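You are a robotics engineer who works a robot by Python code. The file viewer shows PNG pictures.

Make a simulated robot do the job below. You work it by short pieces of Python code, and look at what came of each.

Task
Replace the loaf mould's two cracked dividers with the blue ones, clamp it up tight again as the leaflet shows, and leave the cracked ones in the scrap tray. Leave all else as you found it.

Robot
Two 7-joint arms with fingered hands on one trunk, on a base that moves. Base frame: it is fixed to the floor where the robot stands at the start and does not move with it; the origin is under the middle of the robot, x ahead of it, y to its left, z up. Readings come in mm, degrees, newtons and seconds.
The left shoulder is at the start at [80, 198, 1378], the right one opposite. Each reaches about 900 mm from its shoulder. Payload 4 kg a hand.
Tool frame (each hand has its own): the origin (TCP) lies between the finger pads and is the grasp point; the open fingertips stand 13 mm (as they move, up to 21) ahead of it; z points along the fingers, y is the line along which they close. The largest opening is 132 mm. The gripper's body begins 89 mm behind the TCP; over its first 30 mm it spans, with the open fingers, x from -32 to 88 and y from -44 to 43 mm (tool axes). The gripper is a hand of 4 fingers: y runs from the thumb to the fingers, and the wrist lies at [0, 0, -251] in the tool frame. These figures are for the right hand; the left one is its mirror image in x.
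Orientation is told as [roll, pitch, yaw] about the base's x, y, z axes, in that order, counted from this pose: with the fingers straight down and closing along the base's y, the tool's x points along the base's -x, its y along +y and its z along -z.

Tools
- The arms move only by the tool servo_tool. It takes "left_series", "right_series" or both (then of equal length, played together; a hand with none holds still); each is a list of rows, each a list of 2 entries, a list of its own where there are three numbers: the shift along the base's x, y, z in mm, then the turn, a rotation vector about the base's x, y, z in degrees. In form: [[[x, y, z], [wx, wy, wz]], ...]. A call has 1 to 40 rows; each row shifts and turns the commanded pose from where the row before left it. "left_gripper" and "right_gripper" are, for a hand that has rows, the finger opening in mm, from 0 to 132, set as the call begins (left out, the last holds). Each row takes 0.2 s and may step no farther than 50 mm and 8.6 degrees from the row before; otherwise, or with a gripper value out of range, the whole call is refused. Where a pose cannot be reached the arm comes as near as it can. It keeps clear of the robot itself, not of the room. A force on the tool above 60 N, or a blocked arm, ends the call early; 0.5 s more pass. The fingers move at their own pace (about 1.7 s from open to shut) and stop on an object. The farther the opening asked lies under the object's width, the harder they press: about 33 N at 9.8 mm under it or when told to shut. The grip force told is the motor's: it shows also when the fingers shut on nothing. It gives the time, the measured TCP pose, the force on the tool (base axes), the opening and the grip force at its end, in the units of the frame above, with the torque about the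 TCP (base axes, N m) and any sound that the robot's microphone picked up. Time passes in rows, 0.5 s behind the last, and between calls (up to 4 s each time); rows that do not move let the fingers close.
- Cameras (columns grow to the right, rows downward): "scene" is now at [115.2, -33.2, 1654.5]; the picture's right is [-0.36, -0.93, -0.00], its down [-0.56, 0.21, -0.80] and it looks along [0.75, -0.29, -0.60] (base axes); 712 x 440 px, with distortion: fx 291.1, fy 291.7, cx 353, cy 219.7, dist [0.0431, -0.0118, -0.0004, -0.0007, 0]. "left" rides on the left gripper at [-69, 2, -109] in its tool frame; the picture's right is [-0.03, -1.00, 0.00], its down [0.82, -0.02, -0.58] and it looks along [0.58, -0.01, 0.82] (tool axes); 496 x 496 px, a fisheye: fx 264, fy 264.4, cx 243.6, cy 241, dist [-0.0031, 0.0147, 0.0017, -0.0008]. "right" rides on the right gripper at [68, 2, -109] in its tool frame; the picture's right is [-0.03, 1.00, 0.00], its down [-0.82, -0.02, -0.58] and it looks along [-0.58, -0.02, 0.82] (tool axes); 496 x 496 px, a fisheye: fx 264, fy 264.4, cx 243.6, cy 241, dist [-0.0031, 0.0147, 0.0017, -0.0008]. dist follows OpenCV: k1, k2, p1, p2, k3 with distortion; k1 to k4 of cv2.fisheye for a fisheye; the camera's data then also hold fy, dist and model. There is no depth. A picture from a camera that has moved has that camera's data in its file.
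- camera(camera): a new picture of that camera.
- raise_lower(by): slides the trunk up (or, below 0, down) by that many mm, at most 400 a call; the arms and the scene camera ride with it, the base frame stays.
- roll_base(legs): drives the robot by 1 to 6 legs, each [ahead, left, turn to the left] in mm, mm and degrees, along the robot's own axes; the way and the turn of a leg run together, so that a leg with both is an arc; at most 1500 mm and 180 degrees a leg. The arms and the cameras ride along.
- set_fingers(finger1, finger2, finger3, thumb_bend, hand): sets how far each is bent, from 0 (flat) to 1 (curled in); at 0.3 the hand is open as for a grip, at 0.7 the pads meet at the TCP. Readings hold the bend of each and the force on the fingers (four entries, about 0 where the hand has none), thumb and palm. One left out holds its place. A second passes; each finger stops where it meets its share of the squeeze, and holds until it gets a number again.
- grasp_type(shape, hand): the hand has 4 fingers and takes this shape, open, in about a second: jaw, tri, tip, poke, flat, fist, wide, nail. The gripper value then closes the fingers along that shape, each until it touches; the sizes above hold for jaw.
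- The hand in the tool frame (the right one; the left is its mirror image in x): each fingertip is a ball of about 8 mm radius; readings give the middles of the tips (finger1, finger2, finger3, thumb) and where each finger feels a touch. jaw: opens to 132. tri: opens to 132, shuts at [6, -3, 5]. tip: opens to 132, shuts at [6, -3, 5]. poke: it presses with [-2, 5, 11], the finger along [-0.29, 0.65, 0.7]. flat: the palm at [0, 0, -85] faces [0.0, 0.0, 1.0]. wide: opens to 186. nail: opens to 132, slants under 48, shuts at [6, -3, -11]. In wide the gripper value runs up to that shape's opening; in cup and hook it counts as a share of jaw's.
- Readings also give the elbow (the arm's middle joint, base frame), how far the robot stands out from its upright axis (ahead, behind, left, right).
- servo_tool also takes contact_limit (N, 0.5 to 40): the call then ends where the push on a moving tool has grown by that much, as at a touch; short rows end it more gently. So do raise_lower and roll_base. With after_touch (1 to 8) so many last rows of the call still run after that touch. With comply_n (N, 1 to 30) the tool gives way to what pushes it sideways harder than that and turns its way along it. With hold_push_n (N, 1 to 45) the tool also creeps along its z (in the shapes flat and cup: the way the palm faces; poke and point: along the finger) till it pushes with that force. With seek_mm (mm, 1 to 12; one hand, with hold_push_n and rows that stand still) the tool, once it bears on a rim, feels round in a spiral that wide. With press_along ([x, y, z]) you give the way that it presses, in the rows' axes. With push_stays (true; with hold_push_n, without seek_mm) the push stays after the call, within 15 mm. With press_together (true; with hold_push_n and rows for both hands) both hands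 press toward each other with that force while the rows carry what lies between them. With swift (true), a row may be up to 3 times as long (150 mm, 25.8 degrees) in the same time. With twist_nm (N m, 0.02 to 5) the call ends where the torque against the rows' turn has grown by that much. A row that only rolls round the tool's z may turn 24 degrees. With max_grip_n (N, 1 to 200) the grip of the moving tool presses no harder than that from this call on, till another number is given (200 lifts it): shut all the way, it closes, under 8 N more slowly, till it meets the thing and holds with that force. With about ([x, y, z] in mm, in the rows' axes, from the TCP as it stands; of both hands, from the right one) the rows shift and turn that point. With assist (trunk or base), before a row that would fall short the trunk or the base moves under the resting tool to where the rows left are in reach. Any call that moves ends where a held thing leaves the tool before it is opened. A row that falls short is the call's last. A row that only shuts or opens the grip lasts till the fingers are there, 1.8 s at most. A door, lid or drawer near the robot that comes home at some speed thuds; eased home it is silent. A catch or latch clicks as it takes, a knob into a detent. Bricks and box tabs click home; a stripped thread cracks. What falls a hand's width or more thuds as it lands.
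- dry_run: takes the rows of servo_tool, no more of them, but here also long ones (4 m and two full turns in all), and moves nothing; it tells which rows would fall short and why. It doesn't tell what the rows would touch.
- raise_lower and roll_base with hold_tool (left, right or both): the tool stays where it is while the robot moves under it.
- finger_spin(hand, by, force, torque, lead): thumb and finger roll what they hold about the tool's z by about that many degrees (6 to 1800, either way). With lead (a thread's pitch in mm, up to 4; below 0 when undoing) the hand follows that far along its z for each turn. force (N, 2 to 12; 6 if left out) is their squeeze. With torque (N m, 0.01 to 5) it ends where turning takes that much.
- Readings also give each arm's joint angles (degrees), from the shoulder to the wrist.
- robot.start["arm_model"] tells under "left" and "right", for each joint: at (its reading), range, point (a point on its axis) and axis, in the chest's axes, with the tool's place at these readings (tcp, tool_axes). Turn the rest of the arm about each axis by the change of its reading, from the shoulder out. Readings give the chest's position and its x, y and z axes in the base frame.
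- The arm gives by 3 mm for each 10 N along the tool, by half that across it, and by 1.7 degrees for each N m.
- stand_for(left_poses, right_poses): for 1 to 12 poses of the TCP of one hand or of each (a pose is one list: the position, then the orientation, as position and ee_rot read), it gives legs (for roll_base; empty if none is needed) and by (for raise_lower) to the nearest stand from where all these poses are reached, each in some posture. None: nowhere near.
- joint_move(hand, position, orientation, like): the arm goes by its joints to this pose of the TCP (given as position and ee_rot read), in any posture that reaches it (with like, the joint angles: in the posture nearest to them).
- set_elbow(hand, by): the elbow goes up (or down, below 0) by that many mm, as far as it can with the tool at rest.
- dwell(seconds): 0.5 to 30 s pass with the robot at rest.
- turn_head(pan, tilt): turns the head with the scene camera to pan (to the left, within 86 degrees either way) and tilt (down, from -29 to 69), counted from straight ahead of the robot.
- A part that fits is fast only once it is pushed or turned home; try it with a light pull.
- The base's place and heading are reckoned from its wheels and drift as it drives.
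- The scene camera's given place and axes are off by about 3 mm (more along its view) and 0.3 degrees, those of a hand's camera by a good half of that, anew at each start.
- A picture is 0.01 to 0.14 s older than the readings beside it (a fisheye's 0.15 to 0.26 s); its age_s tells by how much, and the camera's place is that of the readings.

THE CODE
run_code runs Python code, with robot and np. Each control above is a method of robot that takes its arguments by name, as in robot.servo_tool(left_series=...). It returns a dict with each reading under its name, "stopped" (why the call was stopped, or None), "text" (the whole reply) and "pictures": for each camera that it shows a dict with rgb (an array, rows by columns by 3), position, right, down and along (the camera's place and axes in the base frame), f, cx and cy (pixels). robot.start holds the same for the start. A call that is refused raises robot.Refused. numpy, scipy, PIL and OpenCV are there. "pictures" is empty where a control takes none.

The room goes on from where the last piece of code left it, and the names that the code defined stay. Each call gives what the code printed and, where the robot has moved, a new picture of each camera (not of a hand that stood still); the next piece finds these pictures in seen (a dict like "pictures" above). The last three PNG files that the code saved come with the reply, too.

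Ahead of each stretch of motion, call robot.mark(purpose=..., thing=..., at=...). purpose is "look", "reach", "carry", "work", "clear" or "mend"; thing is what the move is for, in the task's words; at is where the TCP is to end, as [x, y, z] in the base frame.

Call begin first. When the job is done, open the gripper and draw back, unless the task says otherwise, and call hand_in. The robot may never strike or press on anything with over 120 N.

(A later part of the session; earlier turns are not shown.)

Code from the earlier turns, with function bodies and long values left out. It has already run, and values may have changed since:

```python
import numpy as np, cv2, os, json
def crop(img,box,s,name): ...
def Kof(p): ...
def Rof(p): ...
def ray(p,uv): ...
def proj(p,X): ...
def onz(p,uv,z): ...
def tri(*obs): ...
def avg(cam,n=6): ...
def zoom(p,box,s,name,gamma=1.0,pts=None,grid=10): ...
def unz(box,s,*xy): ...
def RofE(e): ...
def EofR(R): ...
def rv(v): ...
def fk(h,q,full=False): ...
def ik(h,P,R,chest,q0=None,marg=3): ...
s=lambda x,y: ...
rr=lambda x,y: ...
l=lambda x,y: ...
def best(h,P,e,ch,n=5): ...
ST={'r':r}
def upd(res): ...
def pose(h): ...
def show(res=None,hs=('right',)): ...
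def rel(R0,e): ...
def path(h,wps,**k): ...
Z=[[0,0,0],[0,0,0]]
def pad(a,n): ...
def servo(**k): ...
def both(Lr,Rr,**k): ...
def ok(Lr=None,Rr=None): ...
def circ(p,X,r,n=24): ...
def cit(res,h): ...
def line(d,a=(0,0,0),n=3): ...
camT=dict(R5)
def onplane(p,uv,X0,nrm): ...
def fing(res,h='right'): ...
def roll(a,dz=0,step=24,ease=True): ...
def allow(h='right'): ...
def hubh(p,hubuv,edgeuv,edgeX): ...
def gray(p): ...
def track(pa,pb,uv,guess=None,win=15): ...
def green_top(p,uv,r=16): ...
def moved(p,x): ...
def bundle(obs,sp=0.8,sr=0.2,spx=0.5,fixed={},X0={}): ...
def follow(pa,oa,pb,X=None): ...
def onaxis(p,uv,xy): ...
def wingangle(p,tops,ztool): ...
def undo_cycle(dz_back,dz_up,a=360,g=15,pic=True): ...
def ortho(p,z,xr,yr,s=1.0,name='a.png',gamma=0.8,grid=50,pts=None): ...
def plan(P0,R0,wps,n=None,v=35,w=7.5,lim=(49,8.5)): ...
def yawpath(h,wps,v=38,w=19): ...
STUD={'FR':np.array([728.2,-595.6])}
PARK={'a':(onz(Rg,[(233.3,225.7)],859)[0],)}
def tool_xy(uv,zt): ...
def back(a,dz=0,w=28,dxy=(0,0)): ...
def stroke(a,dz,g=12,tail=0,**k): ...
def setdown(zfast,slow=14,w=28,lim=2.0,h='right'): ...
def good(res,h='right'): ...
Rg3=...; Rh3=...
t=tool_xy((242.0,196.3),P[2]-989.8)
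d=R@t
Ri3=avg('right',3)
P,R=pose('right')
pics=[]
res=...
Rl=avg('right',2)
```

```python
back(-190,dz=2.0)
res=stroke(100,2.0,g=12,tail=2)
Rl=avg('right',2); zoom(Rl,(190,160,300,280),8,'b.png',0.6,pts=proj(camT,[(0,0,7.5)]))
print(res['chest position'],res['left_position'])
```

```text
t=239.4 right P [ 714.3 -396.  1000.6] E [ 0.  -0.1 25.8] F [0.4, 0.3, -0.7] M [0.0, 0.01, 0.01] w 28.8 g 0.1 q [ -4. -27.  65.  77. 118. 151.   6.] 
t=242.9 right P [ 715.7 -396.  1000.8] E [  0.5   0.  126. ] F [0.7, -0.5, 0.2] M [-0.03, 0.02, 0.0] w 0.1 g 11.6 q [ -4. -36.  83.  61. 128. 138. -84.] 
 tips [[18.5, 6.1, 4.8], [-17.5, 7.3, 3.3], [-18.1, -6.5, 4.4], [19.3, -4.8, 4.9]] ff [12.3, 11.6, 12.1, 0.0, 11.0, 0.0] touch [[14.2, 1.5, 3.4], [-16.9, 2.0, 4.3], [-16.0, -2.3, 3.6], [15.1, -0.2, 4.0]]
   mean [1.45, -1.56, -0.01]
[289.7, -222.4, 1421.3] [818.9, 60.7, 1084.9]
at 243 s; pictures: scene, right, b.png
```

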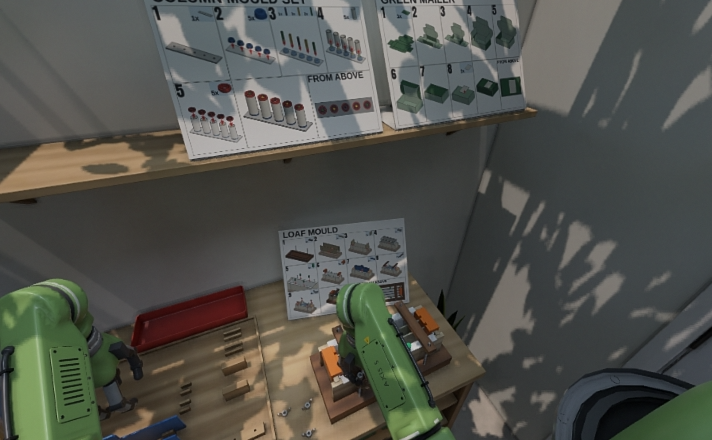

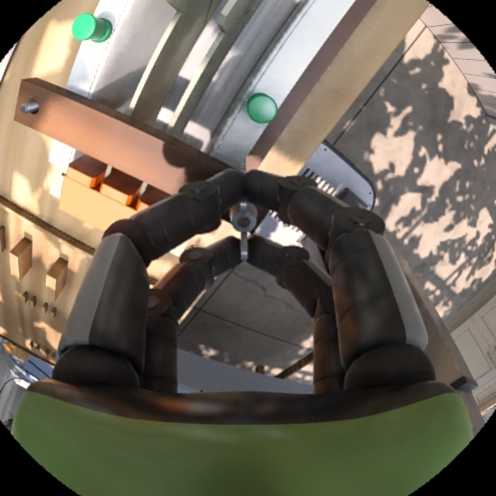

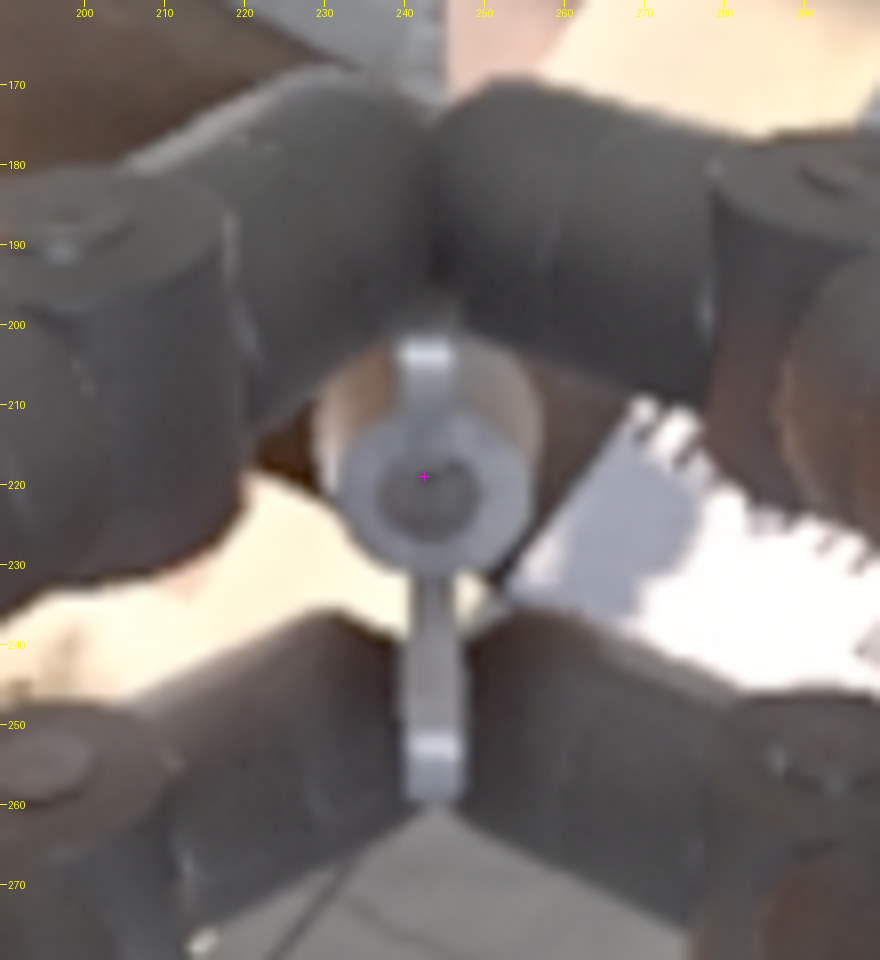

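```python
STUD['FL']=np.array([715.6,-396.1])
robot.mark(purpose="carry", thing="front left wing nut", at=[697,-212,867])
res=servo(right_series=[[[0,0,4],[0,0,0]]]*4,contact_limit=5); show(); fing(res)
Rm=avg('right',2); zoom(Rm,(190,160,300,280),8,'a.png',0.6,pts=proj(camT,[(0,0,7.5)]))
P,R=pose('right'); y0=ST['r']['right_ee_rot'][2]%360; A=-87-y0; print(A)
Rr=yawpath('right',[((712,-340,1026),0.3*A),((700,-250,1005),0.62*A),((697,-215,945),0.85*A),((697,-210,882),A)])
if not res['stopped'] and P[2]>1012 and ok(Rr=Rr):
    res=servo(right_series=Rr,swift=True); show(); fing(res)
    Rf=avg('right',2); zoom(Rf,(190,150,300,280),8,'b.png',0.6)
```

```text
t=244.2 right P [ 714.8 -395.5 1019.6] E [  0.3   0.  125.8] F [0.5, -0.3, -0.5] M [-0.01, -0.01, -0.01] w 0.1 g 12.1 q [ -4. -37.  86.  60. 125. 141. -86.] 
 tips [[18.1, 4.2, 4.1], [-17.6, 6.7, 4.7], [-18.1, -6.5, 4.4], [18.3, -5.3, 4.5]] ff [9.7, 12.7, 11.8, 0.0, 14.5, 0.1] touch [[17.6, -1.3, 3.5], [-16.9, 3.0, 4.6], [-17.2, -1.3, 5.3], [15.9, -2.7, 3.3]]
-212.8
t=247.6 right P [ 697.3 -209.5  879.9] E [ -0.2   0.  -86.9] F [-0.4, 0.1, 0.3] M [-0.01, 0.04, -0.02] w 0.1 g 8.3 q [-33.   1.  14.  86. 135. 127. 164.] 
 tips [[18.9, 2.1, 2.9], [-18.1, 8.1, 5.2], [-18.1, -6.5, 4.4], [19.4, -4.4, 5.4]] ff [0.0, 9.2, 8.2, 0.0, 0.1, 0.0] touch [None, [-16.3, 3.1, 3.7], [-17.2, -0.6, 5.1], None]
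at 248 s; pictures: scene, right, a.png, b.png
```

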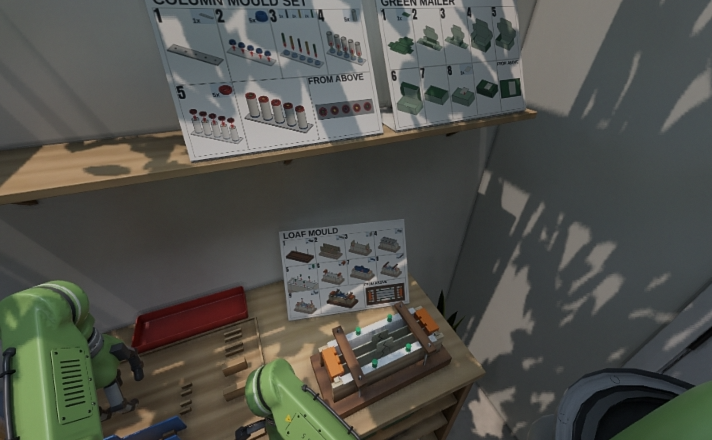

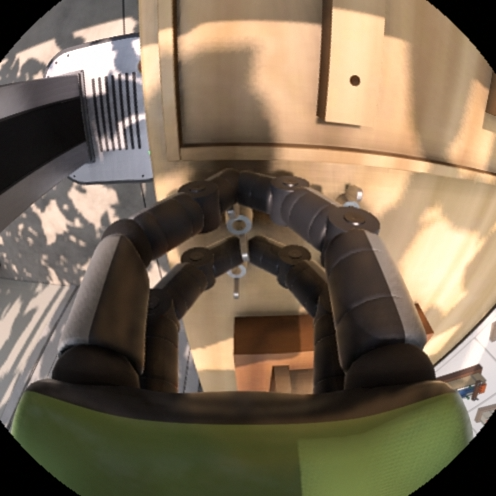

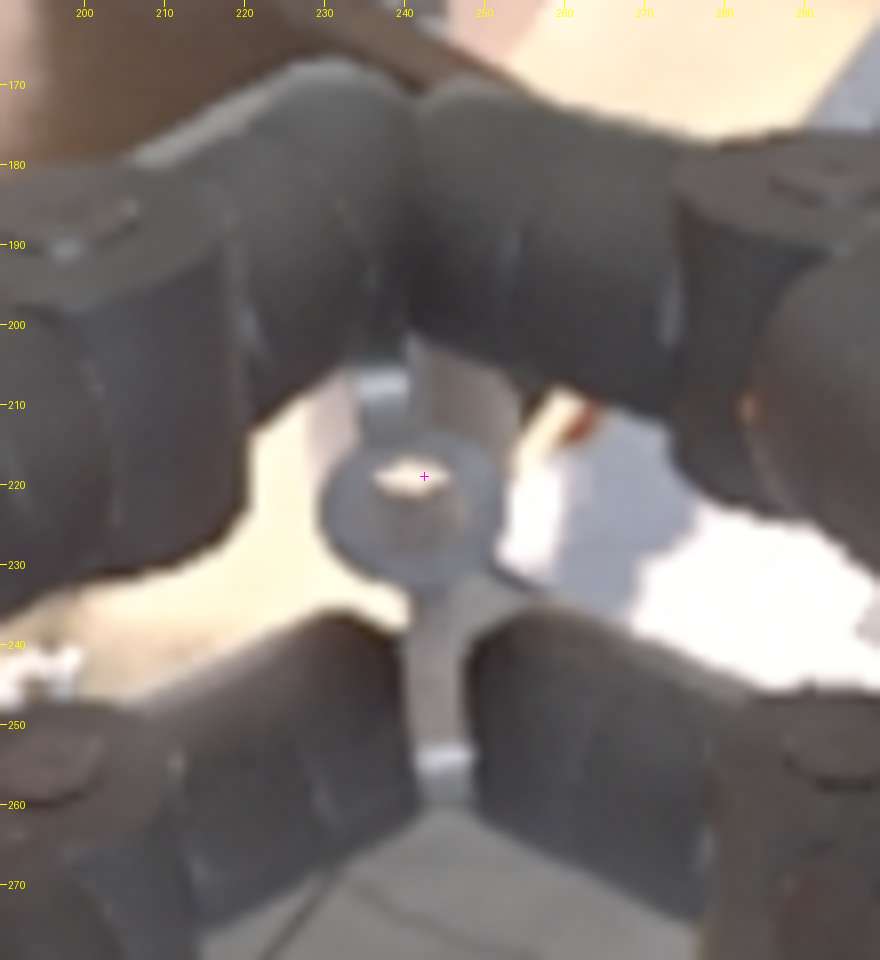

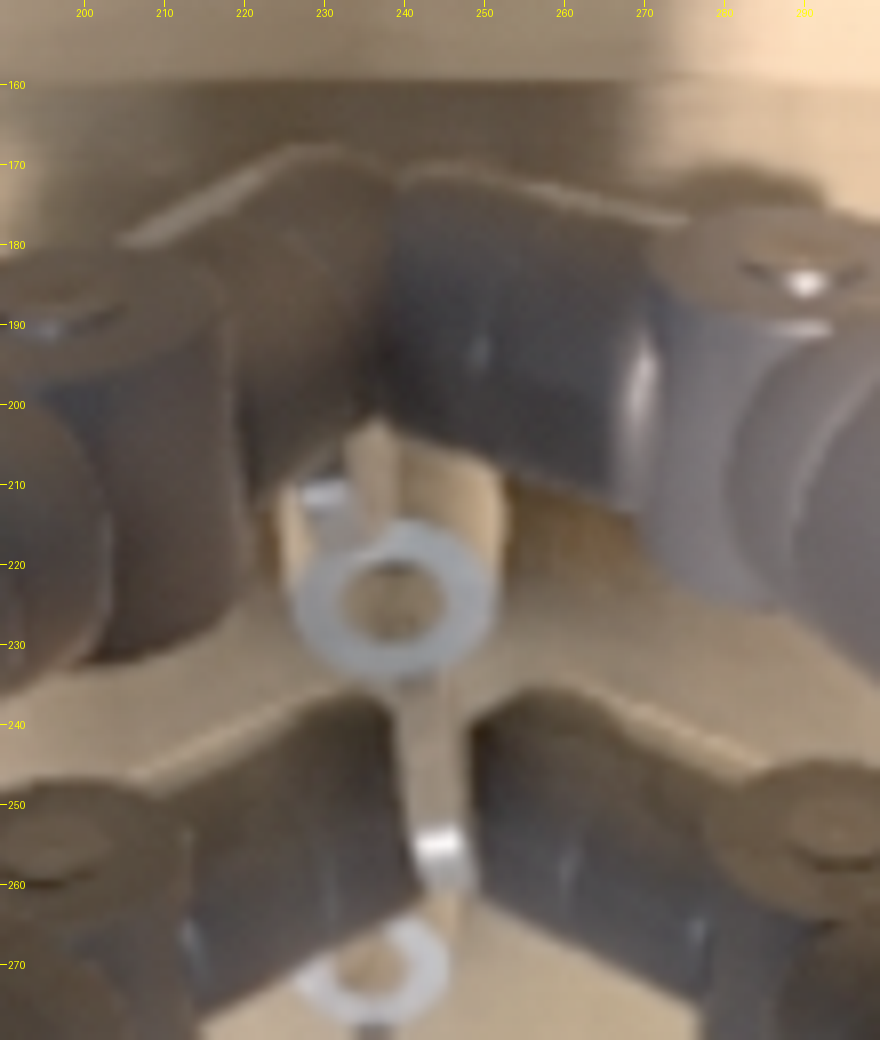

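```python
res=setdown(869,12)
if res['stopped']:
    robot.mark(purpose="clear", thing="front left wing nut", at=[697,-210,900])
    res=servo(right_series=[Z,Z],right_gripper=28); show()
    Rg4=avg('right',3); zoom(Rg4,(190,150,400,320),5,'a.png',0.6)
S5=avg('scene',6); zoom(S5,(295,290,455,425),7,'b.png',0.7)
zoom(Ri3,(200,60,496,260),4,'c.png',0.8)
```

```text
t=249.5 right P [ 696.5 -210.   863.4] E [ -0.2  -0.1 -86.9] F [-0.2, -0.2, 0.0] M [0.02, -0.01, -0.03] w 0.1 g 9.3 q [-33.   2.  12.  85. 137. 123. 167.] STOP:stopped in row 7 (right hand): the force on the tool changed by as much as was asked; the commanded pose now lies on the row's line, as far along as the tool got
 tips [[18.9, 2.1, 2.9], [-18.1, 8.1, 5.2], [-18.3, -5.0, 3.9], [19.4, -4.4, 5.4]] ff [0.0, 9.6, 8.6, 0.1, 0.1, 0.0] touch [None, [-17.2, 3.5, 4.1], [-17.6, 0.5, 4.0], None]
t=250.7 right P [ 696.4 -210.1  863.6] E [ -0.2  -0.1 -86.9] F [0.2, 0.1, 0.2] M [0.04, 0.02, -0.02] w 29.7 g 0.0 q [-33.   2.  12.  85. 137. 123. 167.]
at 251 s; pictures: scene, right, a.png, b.png, c.png
```

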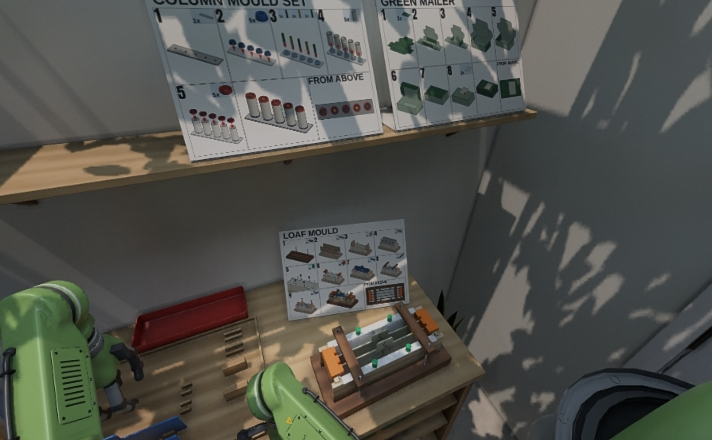

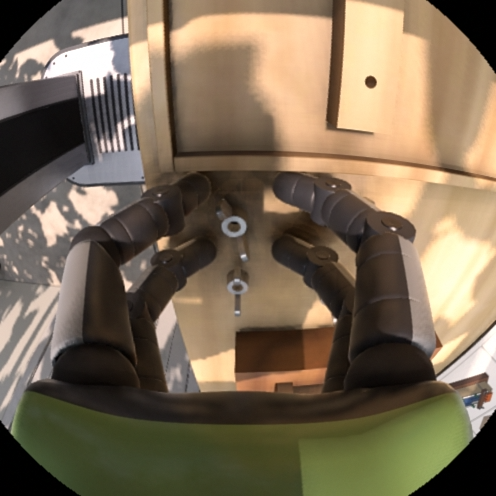

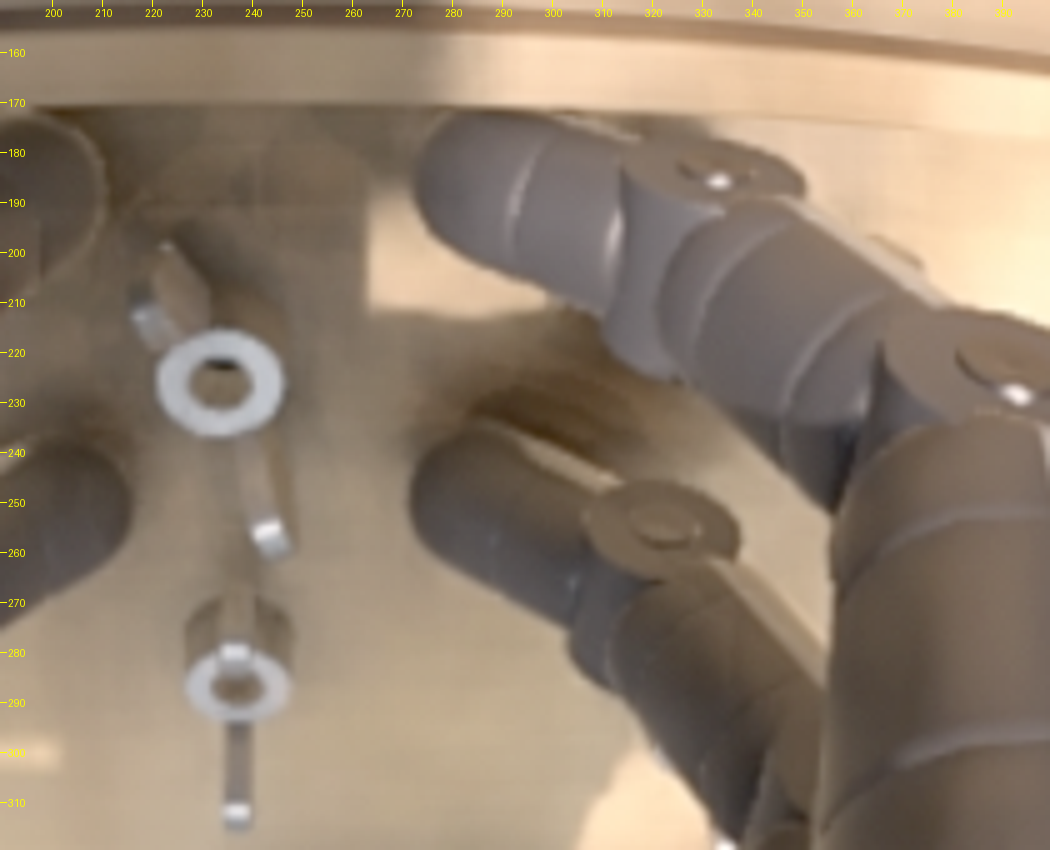

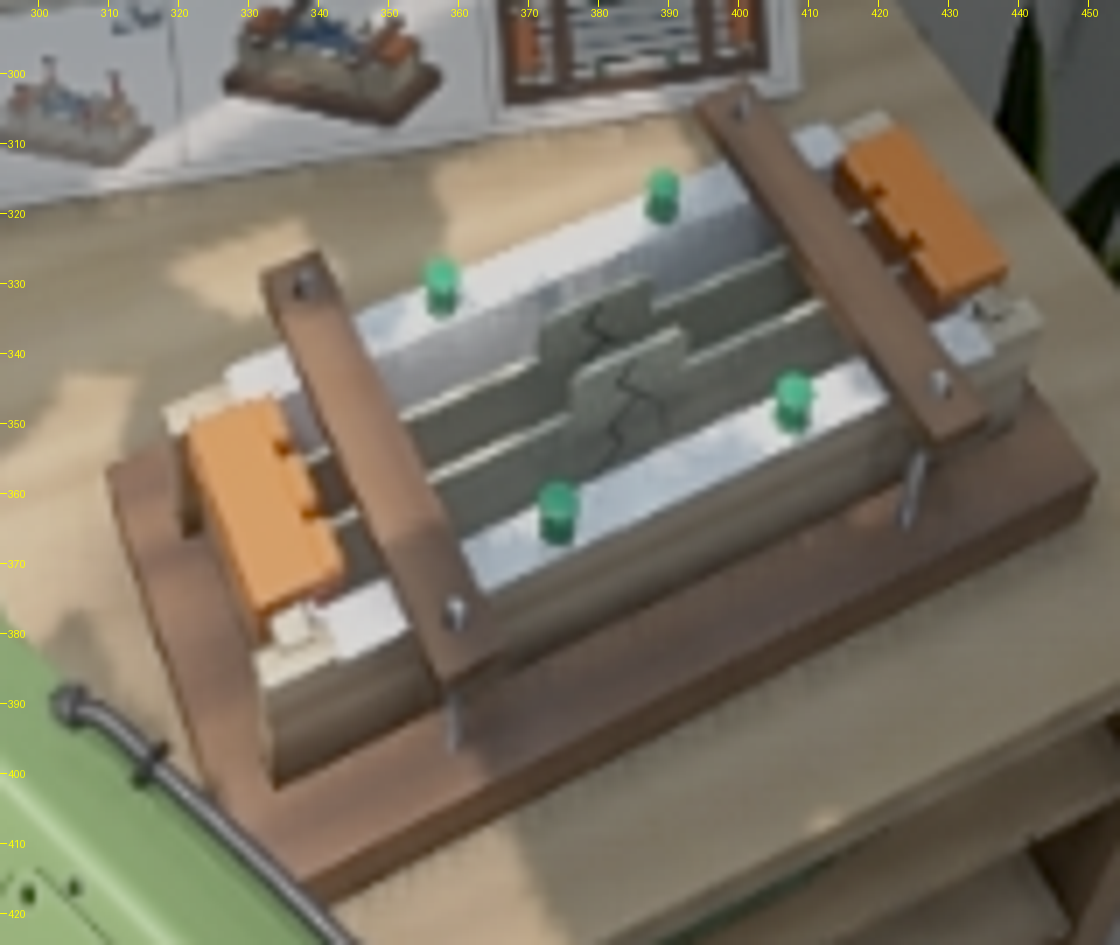

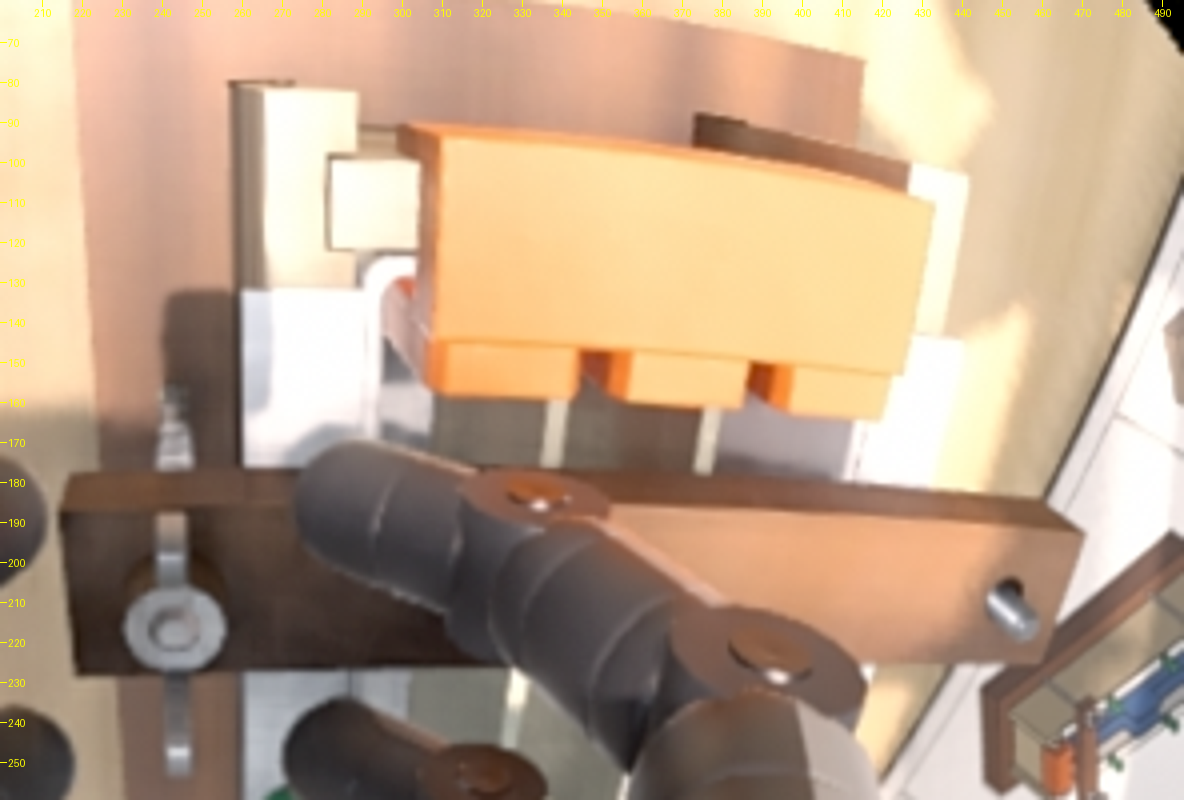

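```python
PARK['d']=(onz(Rg4,[(233.5,226)],859.5)[0],)
B=(200,60)
print('left bar corners',onz(Ri3,unz(B,4,(61,511),(76,674),(1085,533),(1038,662)),980.4))
print('left comb',onz(Ri3,unz(B,4,(440,137),(440,392),(880,418),(933,207)),979.7))
print('slots',onz(Ri3,unz(B,4,(577,398),(626,402),(745,407),(790,412)),979))
print('BL stud top',onz(Ri3,unz(B,4,(1022,627)),990))
zoom(Ri3,(40,160,250,400),4.5,'a.png',0.6)
for uv in [(160,193.5),(97,226)]:
    print(onplane(camT,[uv],(27,0,0),np.array([1.,0,0])), onplane(camT,[uv],(29,0,0),np.array([1.,0,0])))
print('wall top',tri((Ri3,unz(B,4,(242,290))[0]),(Rh3,(257.3,125))))
```

```text
left bar corners [[ 700.66 -382.58  980.4 ]
 [ 702.14 -407.69  980.4 ]
 [ 869.49 -372.12  980.4 ]
 [ 871.35 -398.01  980.4 ]]
left comb [[ 744.81 -332.37  979.7 ]
 [ 748.35 -364.47  979.7 ]
 [ 816.1  -359.98  979.7 ]
 [ 816.41 -328.23  979.7 ]]
slots [[ 767.25 -363.72  979.  ]
 [ 774.39 -363.48  979.  ]
 [ 792.79 -361.9   979.  ]
 [ 800.41 -361.6   979.  ]]
BL stud top [[ 851.47 -386.42  990.  ]]
[[ 27.   -32.07 -16.2 ]] [[ 29.   -30.42 -20.65]]
[[ 27.   -49.6  -39.23]] [[ 29.   -47.11 -42.57]]
wall top (array([ 723.7, -355.2,  968.3]), [0.3, 0.3])
at 251 s; pictures: a.png
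```

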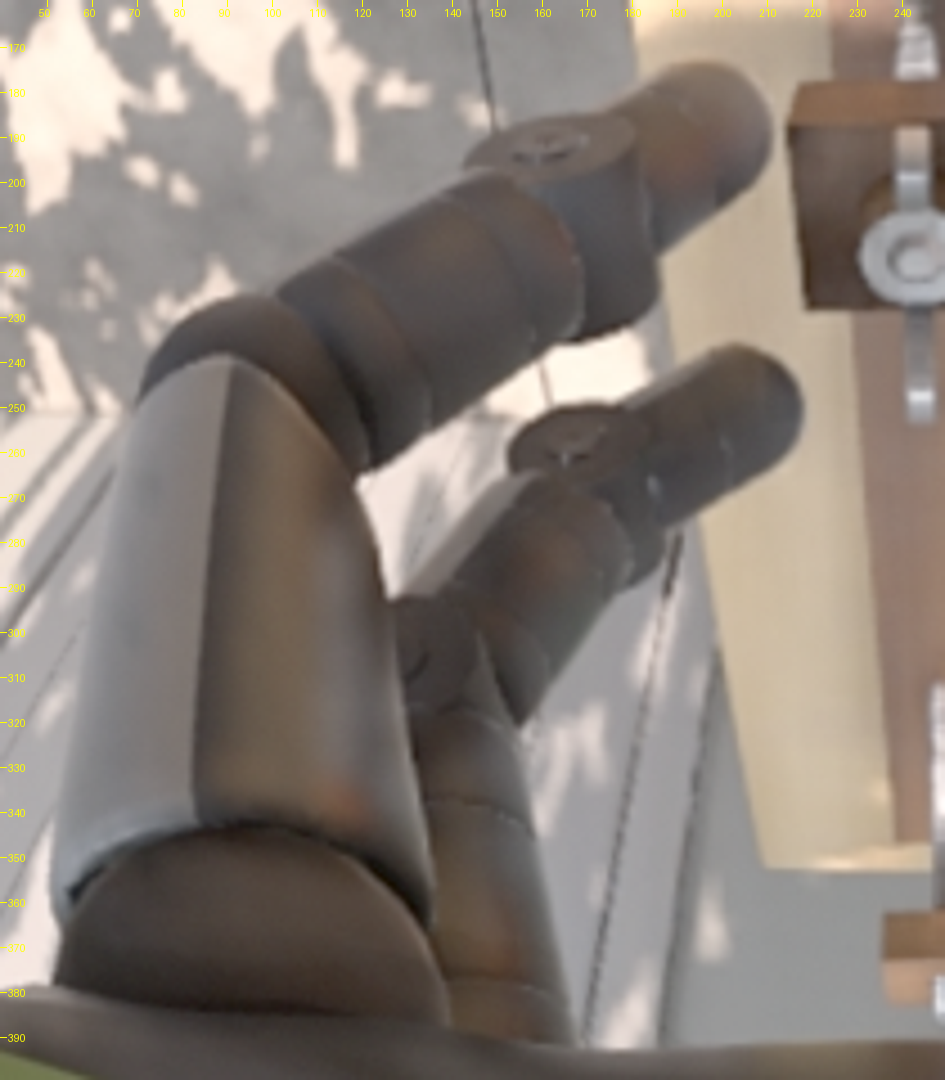

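```python
ub=np.array([np.cos(np.radians(3.5)),np.sin(np.radians(3.5))])
gL=STUD['FL']+7.5*ub; print(gL)
robot.mark(purpose="reach", thing="left clamp bar", at=[gL[0],gL[1],982])
Rr=path('right',[((698,-213,945),(0,0,-72)),((708,-290,1012),(0,0,-35)),((gL[0],gL[1],1010),(0,0,3.5))],v=40)
if ok(Rr=Rr):
    res=servo(right_series=Rr+[Z,Z],right_gripper=35); show()
    Rn=avg('right',3); zoom(Rn,(170,140,330,400),4.5,'b.png',0.7,pts=proj(camT,[(x,y,pose('right')[0][2]-980.4) for x in (22.5,18,-18,-60,-100,-146.8) for y in (-12.75,12.75)]))
```

```text
[ 723.09 -395.64]
t=254.4 right P [ 725.5 -394.6 1010.8] E [0.3 0.2 3.7] F [-0.1, -0.2, -0.1] M [0.03, 0.0, 0.01] w 35.5 g 0.1 q [ -4. -29.  72.  68. 123. 144.  33.]
at 254 s; pictures: scene, right, b.png
```

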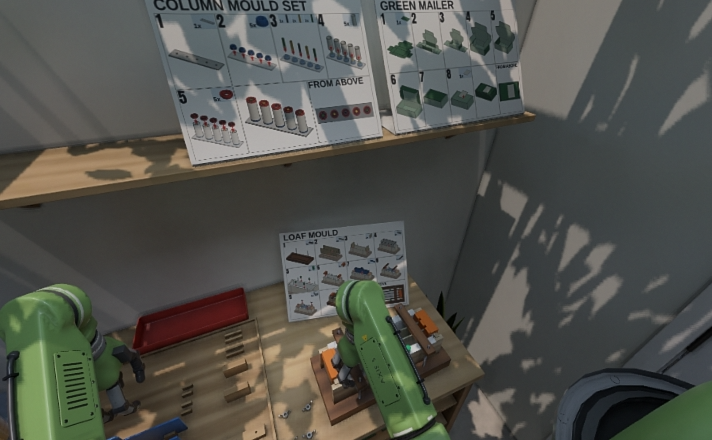

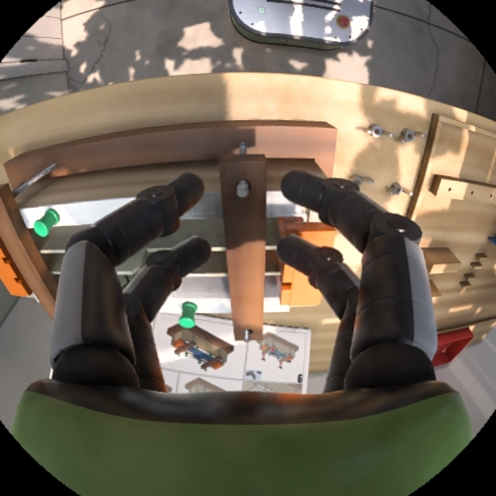

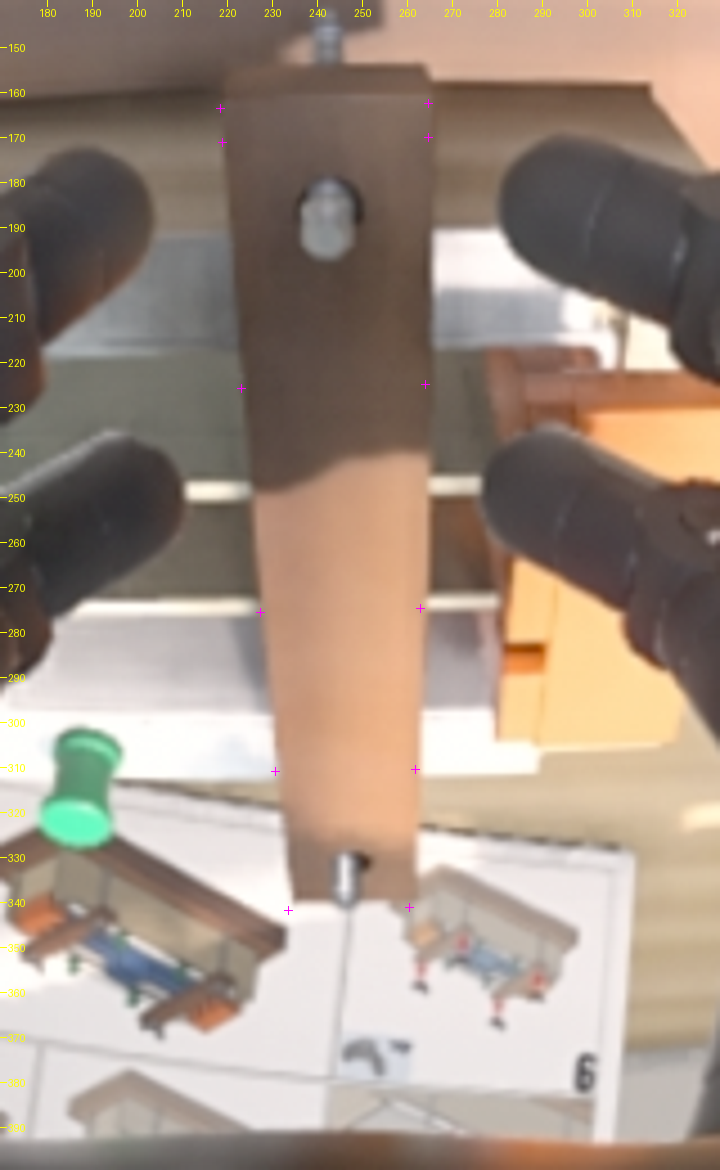

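```python
res=servo(right_series=[[[-0.8,0.2,-9],[0,0,0]],[[-0.7,0.2,-9],[0,0,0]]]); show()
res=servo(right_series=[[[0,0,-3.5],[0,0,0]]]*3,contact_limit=2.5); show(); fing(res)
Ro=avg('right',2)
res=servo(right_series=[Z],right_gripper=0,max_grip_n=20); show(); fing(res)
res=servo(right_series=[Z,Z]); show(); fing(res)
Rp=avg('right',3); GRIP_L=(pose('right'),Rp)
zoom(Ro,(170,140,330,400),4.5,'a.png',0.7); zoom(Rp,(170,140,330,400),4.5,'b.png',0.7)
```

```text
t=255.2 right P [ 723.6 -393.5  992.8] E [0.3 0.2 3.7] F [0.5, 0.2, -0.5] M [-0.01, -0.03, -0.02] w 35.5 g 0.1 q [ -4. -28.  68.  70. 125. 142.  35.] 
t=256.2 right P [ 722.6 -394.6  981.7] E [0.2 0.  3.6] F [-0.4, -0.5, 0.1] M [-0.02, -0.03, 0.0] w 35.5 g 0.1 q [ -4. -27.  66.  71. 126. 140.  36.] 
 tips [[17.6, 25.9, 4.9], [-18.9, 25.1, 4.5], [-18.0, -25.3, 5.3], [18.2, -24.6, 5.2]] ff [0.0, 0.1, 0.0, 0.0, 0.0, 0.0] touch None
t=257.3 right P [ 722.4 -394.7  981.6] E [0.3 0.  3.6] F [-0.2, 0.2, 0.0] M [-0.03, 0.02, -0.03] w 22.2 g 19.6 q [ -4. -27.  66.  71. 126. 140.  36.] 
 tips [[18.0, 18.2, 4.7], [-18.4, 18.1, 5.3], [-19.0, -17.7, 5.0], [18.4, -17.7, 4.9]] ff [13.0, 12.5, 13.2, 0.0, 12.7, 0.0] touch [[17.7, 12.4, 5.1], [-18.5, 13.3, 5.6], [-18.1, -13.3, 5.3], [17.9, -12.9, 5.2]]
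t=257.9 right P [ 722.5 -394.8  981.6] E [0.3 0.  3.6] F [0.0, -1.3, -0.8] M [-0.01, 0.01, -0.01] w 22.6 g 19.6 q [ -4. -27.  66.  71. 126. 140.  36.] 
 tips [[17.8, 17.6, 4.1], [-18.5, 18.3, 4.1], [-19.0, -17.7, 5.0], [18.2, -17.4, 3.8]] ff [17.8, 17.0, 17.3, 0.1, 18.0, 0.1] touch [[18.3, 13.2, 3.7], [-18.4, 13.0, 4.3], [-18.4, -13.2, 4.9], [18.1, -13.1, 4.2]]
at 258 s; pictures: scene, right, a.png, b.png
```

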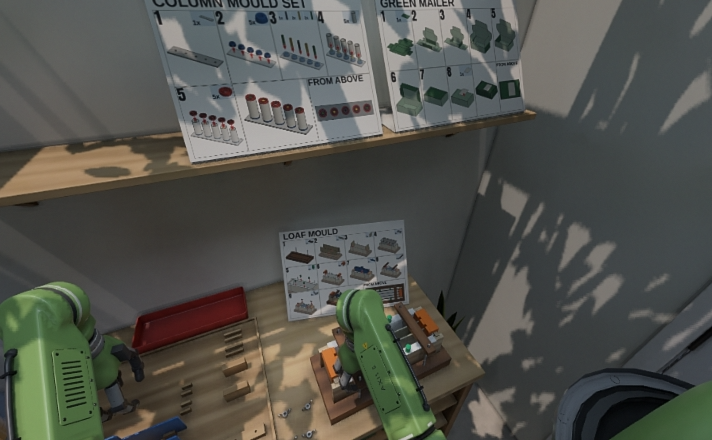

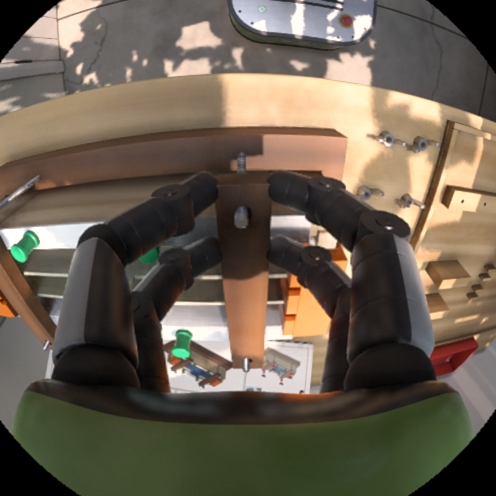

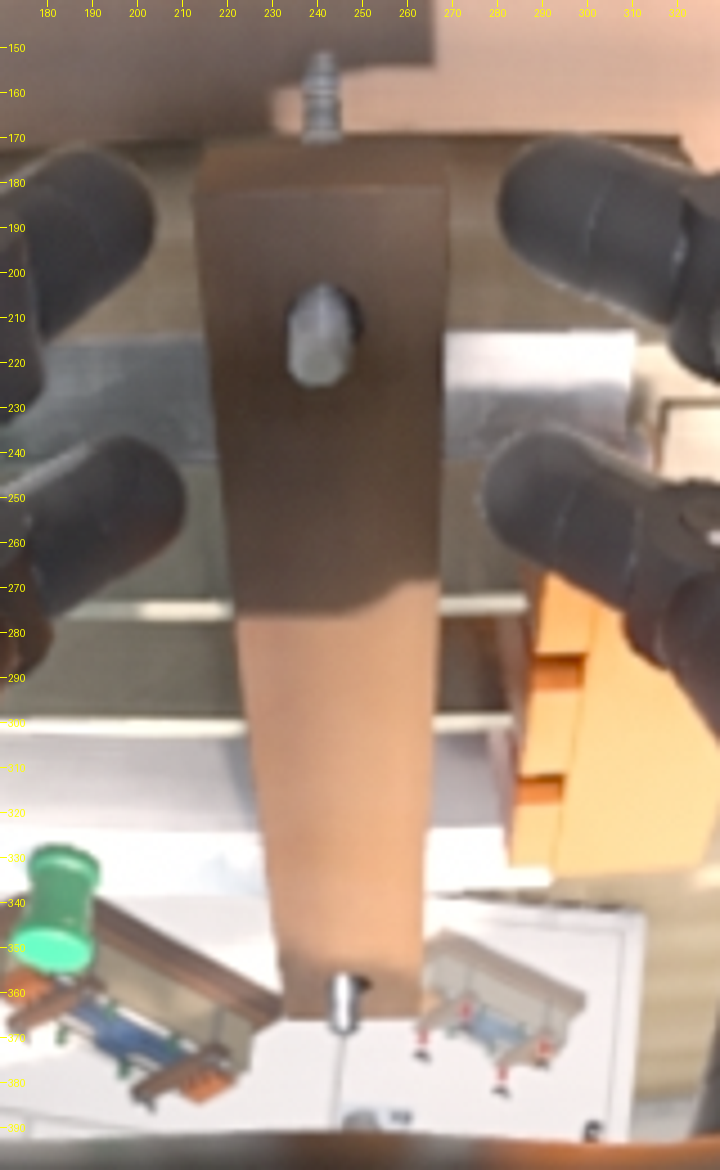

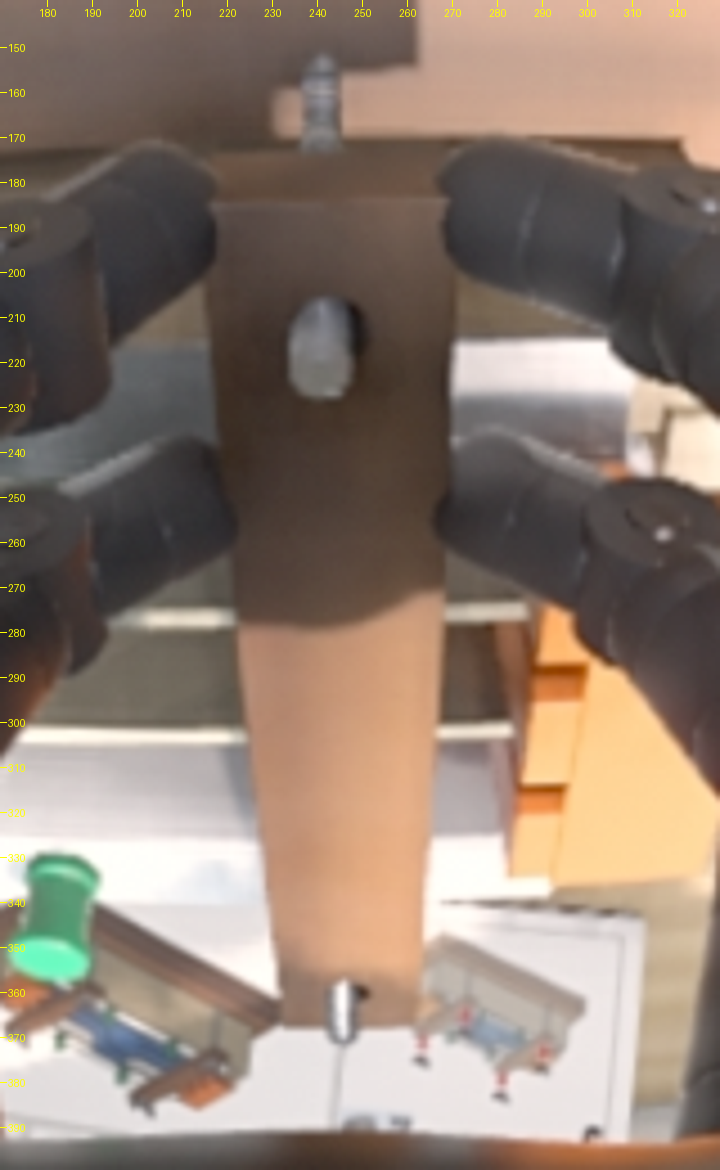

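```python
robot.mark(purpose="carry", thing="left clamp bar", at=[822,-238,864])
res=servo(right_series=[[[0,0,5],[0,0,0]]]*6,contact_limit=7); show(); fing(res)
Rq=avg('right',3); zoom(Rq,(170,140,330,400),4.5,'b.png',0.7); LIFT_L=(pose('right'),Rq)
```

```text
t=259.6 right P [ 722.7 -395.4 1010.8] E [0.3 0.1 3.6] F [0.4, -0.9, -0.3] M [0.02, -0.01, -0.01] w 22.6 g 20.4 q [ -4. -29.  72.  69. 122. 146.  32.] 
 tips [[17.8, 17.6, 4.1], [-18.5, 18.3, 4.1], [-19.0, -17.7, 5.0], [18.2, -17.4, 3.8]] ff [18.1, 17.1, 17.2, 0.1, 18.0, 0.0] touch [[18.0, 13.0, 4.8], [-18.6, 13.4, 4.2], [-18.5, -13.1, 5.1], [18.6, -13.5, 4.5]]
at 260 s; pictures: scene, right, b.png
```

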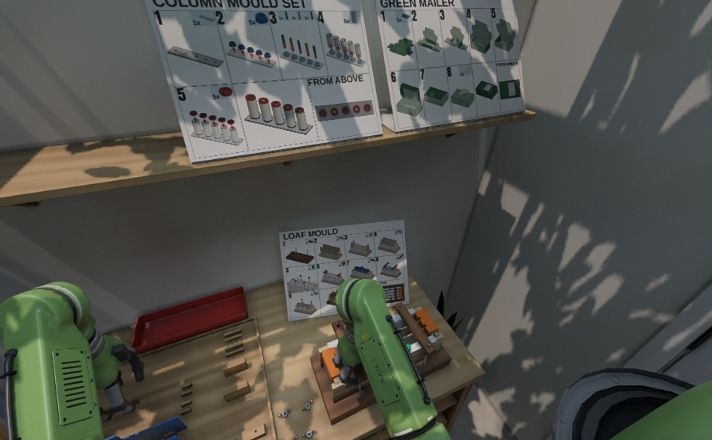

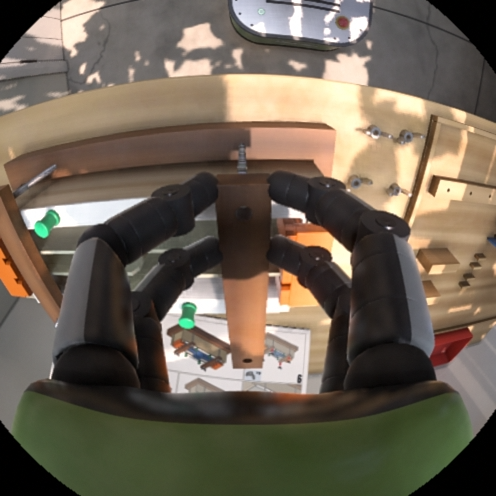

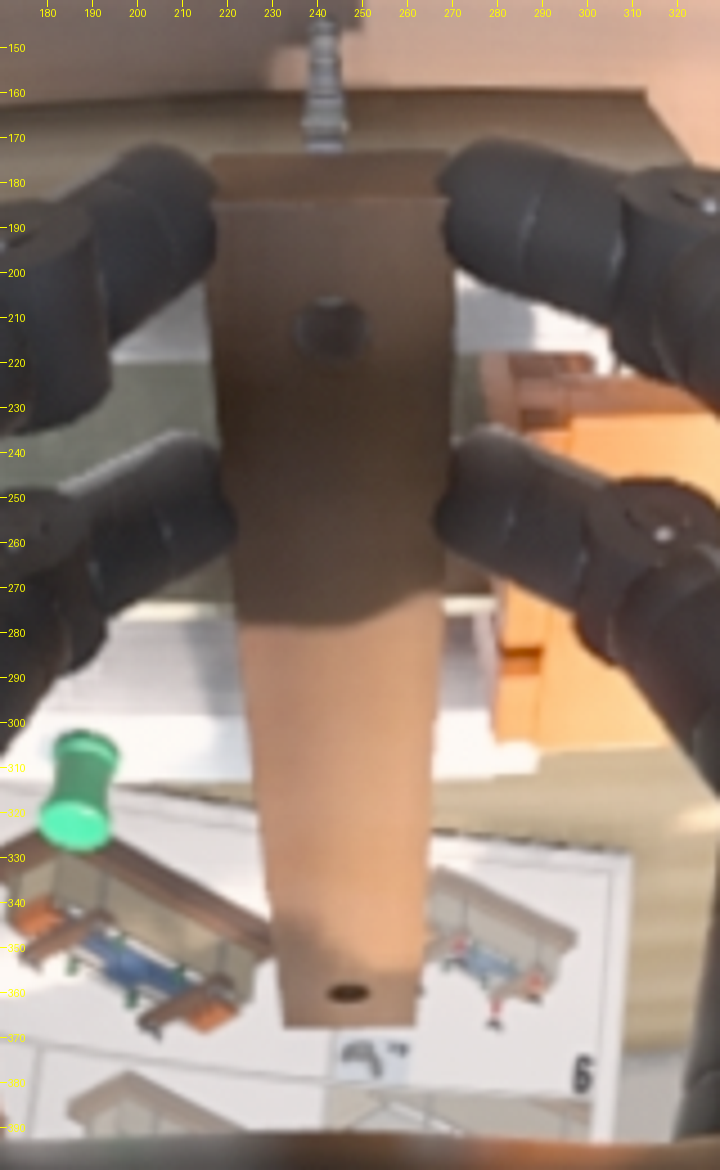

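```python
Rr=path('right',[((770,-300,1015),(0,0,3.5)),((818,-243,975),(0,0,3.5)),((825,-238,876),(0,0,3.5))],v=35)
if ok(Rr=Rr):
    res=servo(right_series=Rr); show()
    res=setdown(868,10,lim=2.5)
    if res['stopped']:
        robot.mark(purpose="clear", thing="left clamp bar", at=[825,-238,900])
        res=servo(right_series=[Z],right_gripper=35); show()
        PARK['bar']=pose('right'); Rr1=avg('right',3); zoom(Rr1,(170,140,330,400),4.5,'b.png',0.7)
```

```text
t=262.9 right P [ 825.5 -238.3  877.7] E [0.2 0.  3.6] F [-0.3, -0.4, -0.7] M [0.0, 0.05, 0.02] w 22.8 g 20.5 q [-22.  17.  25.  49. 145. 110.  72.] 
t=264.5 right P [ 825.5 -237.2  863.8] E [0.2 0.  3.6] F [0.3, -0.9, -0.3] M [-0.06, 0.0, 0.02] w 22.9 g 19.9 q [-22.  18.  22.  48. 146. 107.  74.] STOP:stopped in row 6 (right hand): the force on the tool changed by as much as was asked; the commanded pose now lies on the row's line, as far along as the tool got
 tips [[17.8, 17.6, 4.1], [-18.5, 18.3, 4.1], [-18.2, -16.9, 4.9], [18.2, -17.4, 3.8]] ff [18.3, 17.8, 17.7, 0.0, 18.1, 0.0] touch [[18.2, 12.9, 3.2], [-18.4, 12.7, 4.2], [-17.9, -12.8, 5.1], [18.6, -13.1, 4.2]]
t=265.9 right P [ 825.9 -237.9  864.4] E [0.2 0.  3.6] F [-0.6, -0.4, 0.3] M [-0.01, -0.01, 0.03] w 36.0 g 0.0 q [-22.  18.  22.  48. 146. 107.  74.]
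at 266 s; pictures: scene, right, b.png
```

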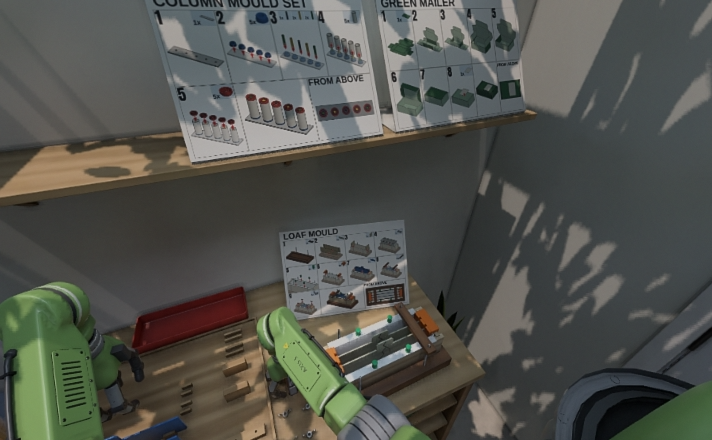

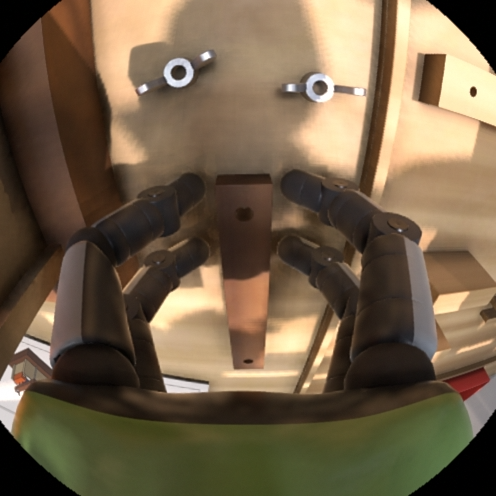

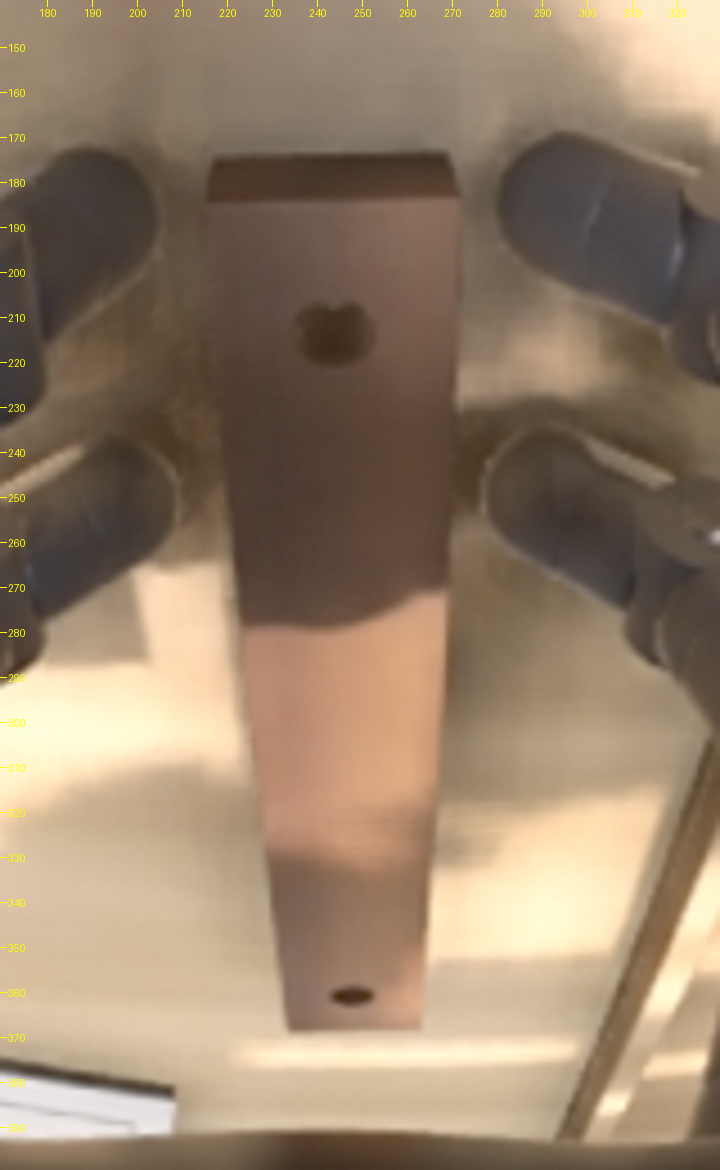

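```python
gR=STUD['FR']+np.array([6.9,0.8])
robot.mark(purpose="reach", thing="right clamp bar", at=[gR[0],gR[1],982])
Rr=path('right',[((820,-242,950),(0,0,3.5)),((790,-310,1018),(0,0,3.5)),((750,-500,1016),(0,0,3.5)),((gR[0],gR[1],1008),(0,0,3.5))],v=42)
if ok(Rr=Rr):
    res=servo(right_series=Rr+[Z,Z]); show()
    Rn2=avg('right',3); zoom(Rn2,(170,140,330,400),4.5,'b.png',0.7,pts=proj(camT,[(x,y,pose('right')[0][2]-980.4) for x in (22.5,18,-18,-60,-100,-146.8) for y in (-12.75,12.75)]))
```

```text
t=269.8 right P [ 734.1 -595.8 1008.4] E [-0.2  0.2  3.2] F [-0.3, 0.3, 0.6] M [0.04, 0.01, -0.04] w 36.6 g 0.1 q [ 25. -16.  66.  60. 124. 142.   6.]
at 270 s; pictures: scene, right, b.png
```

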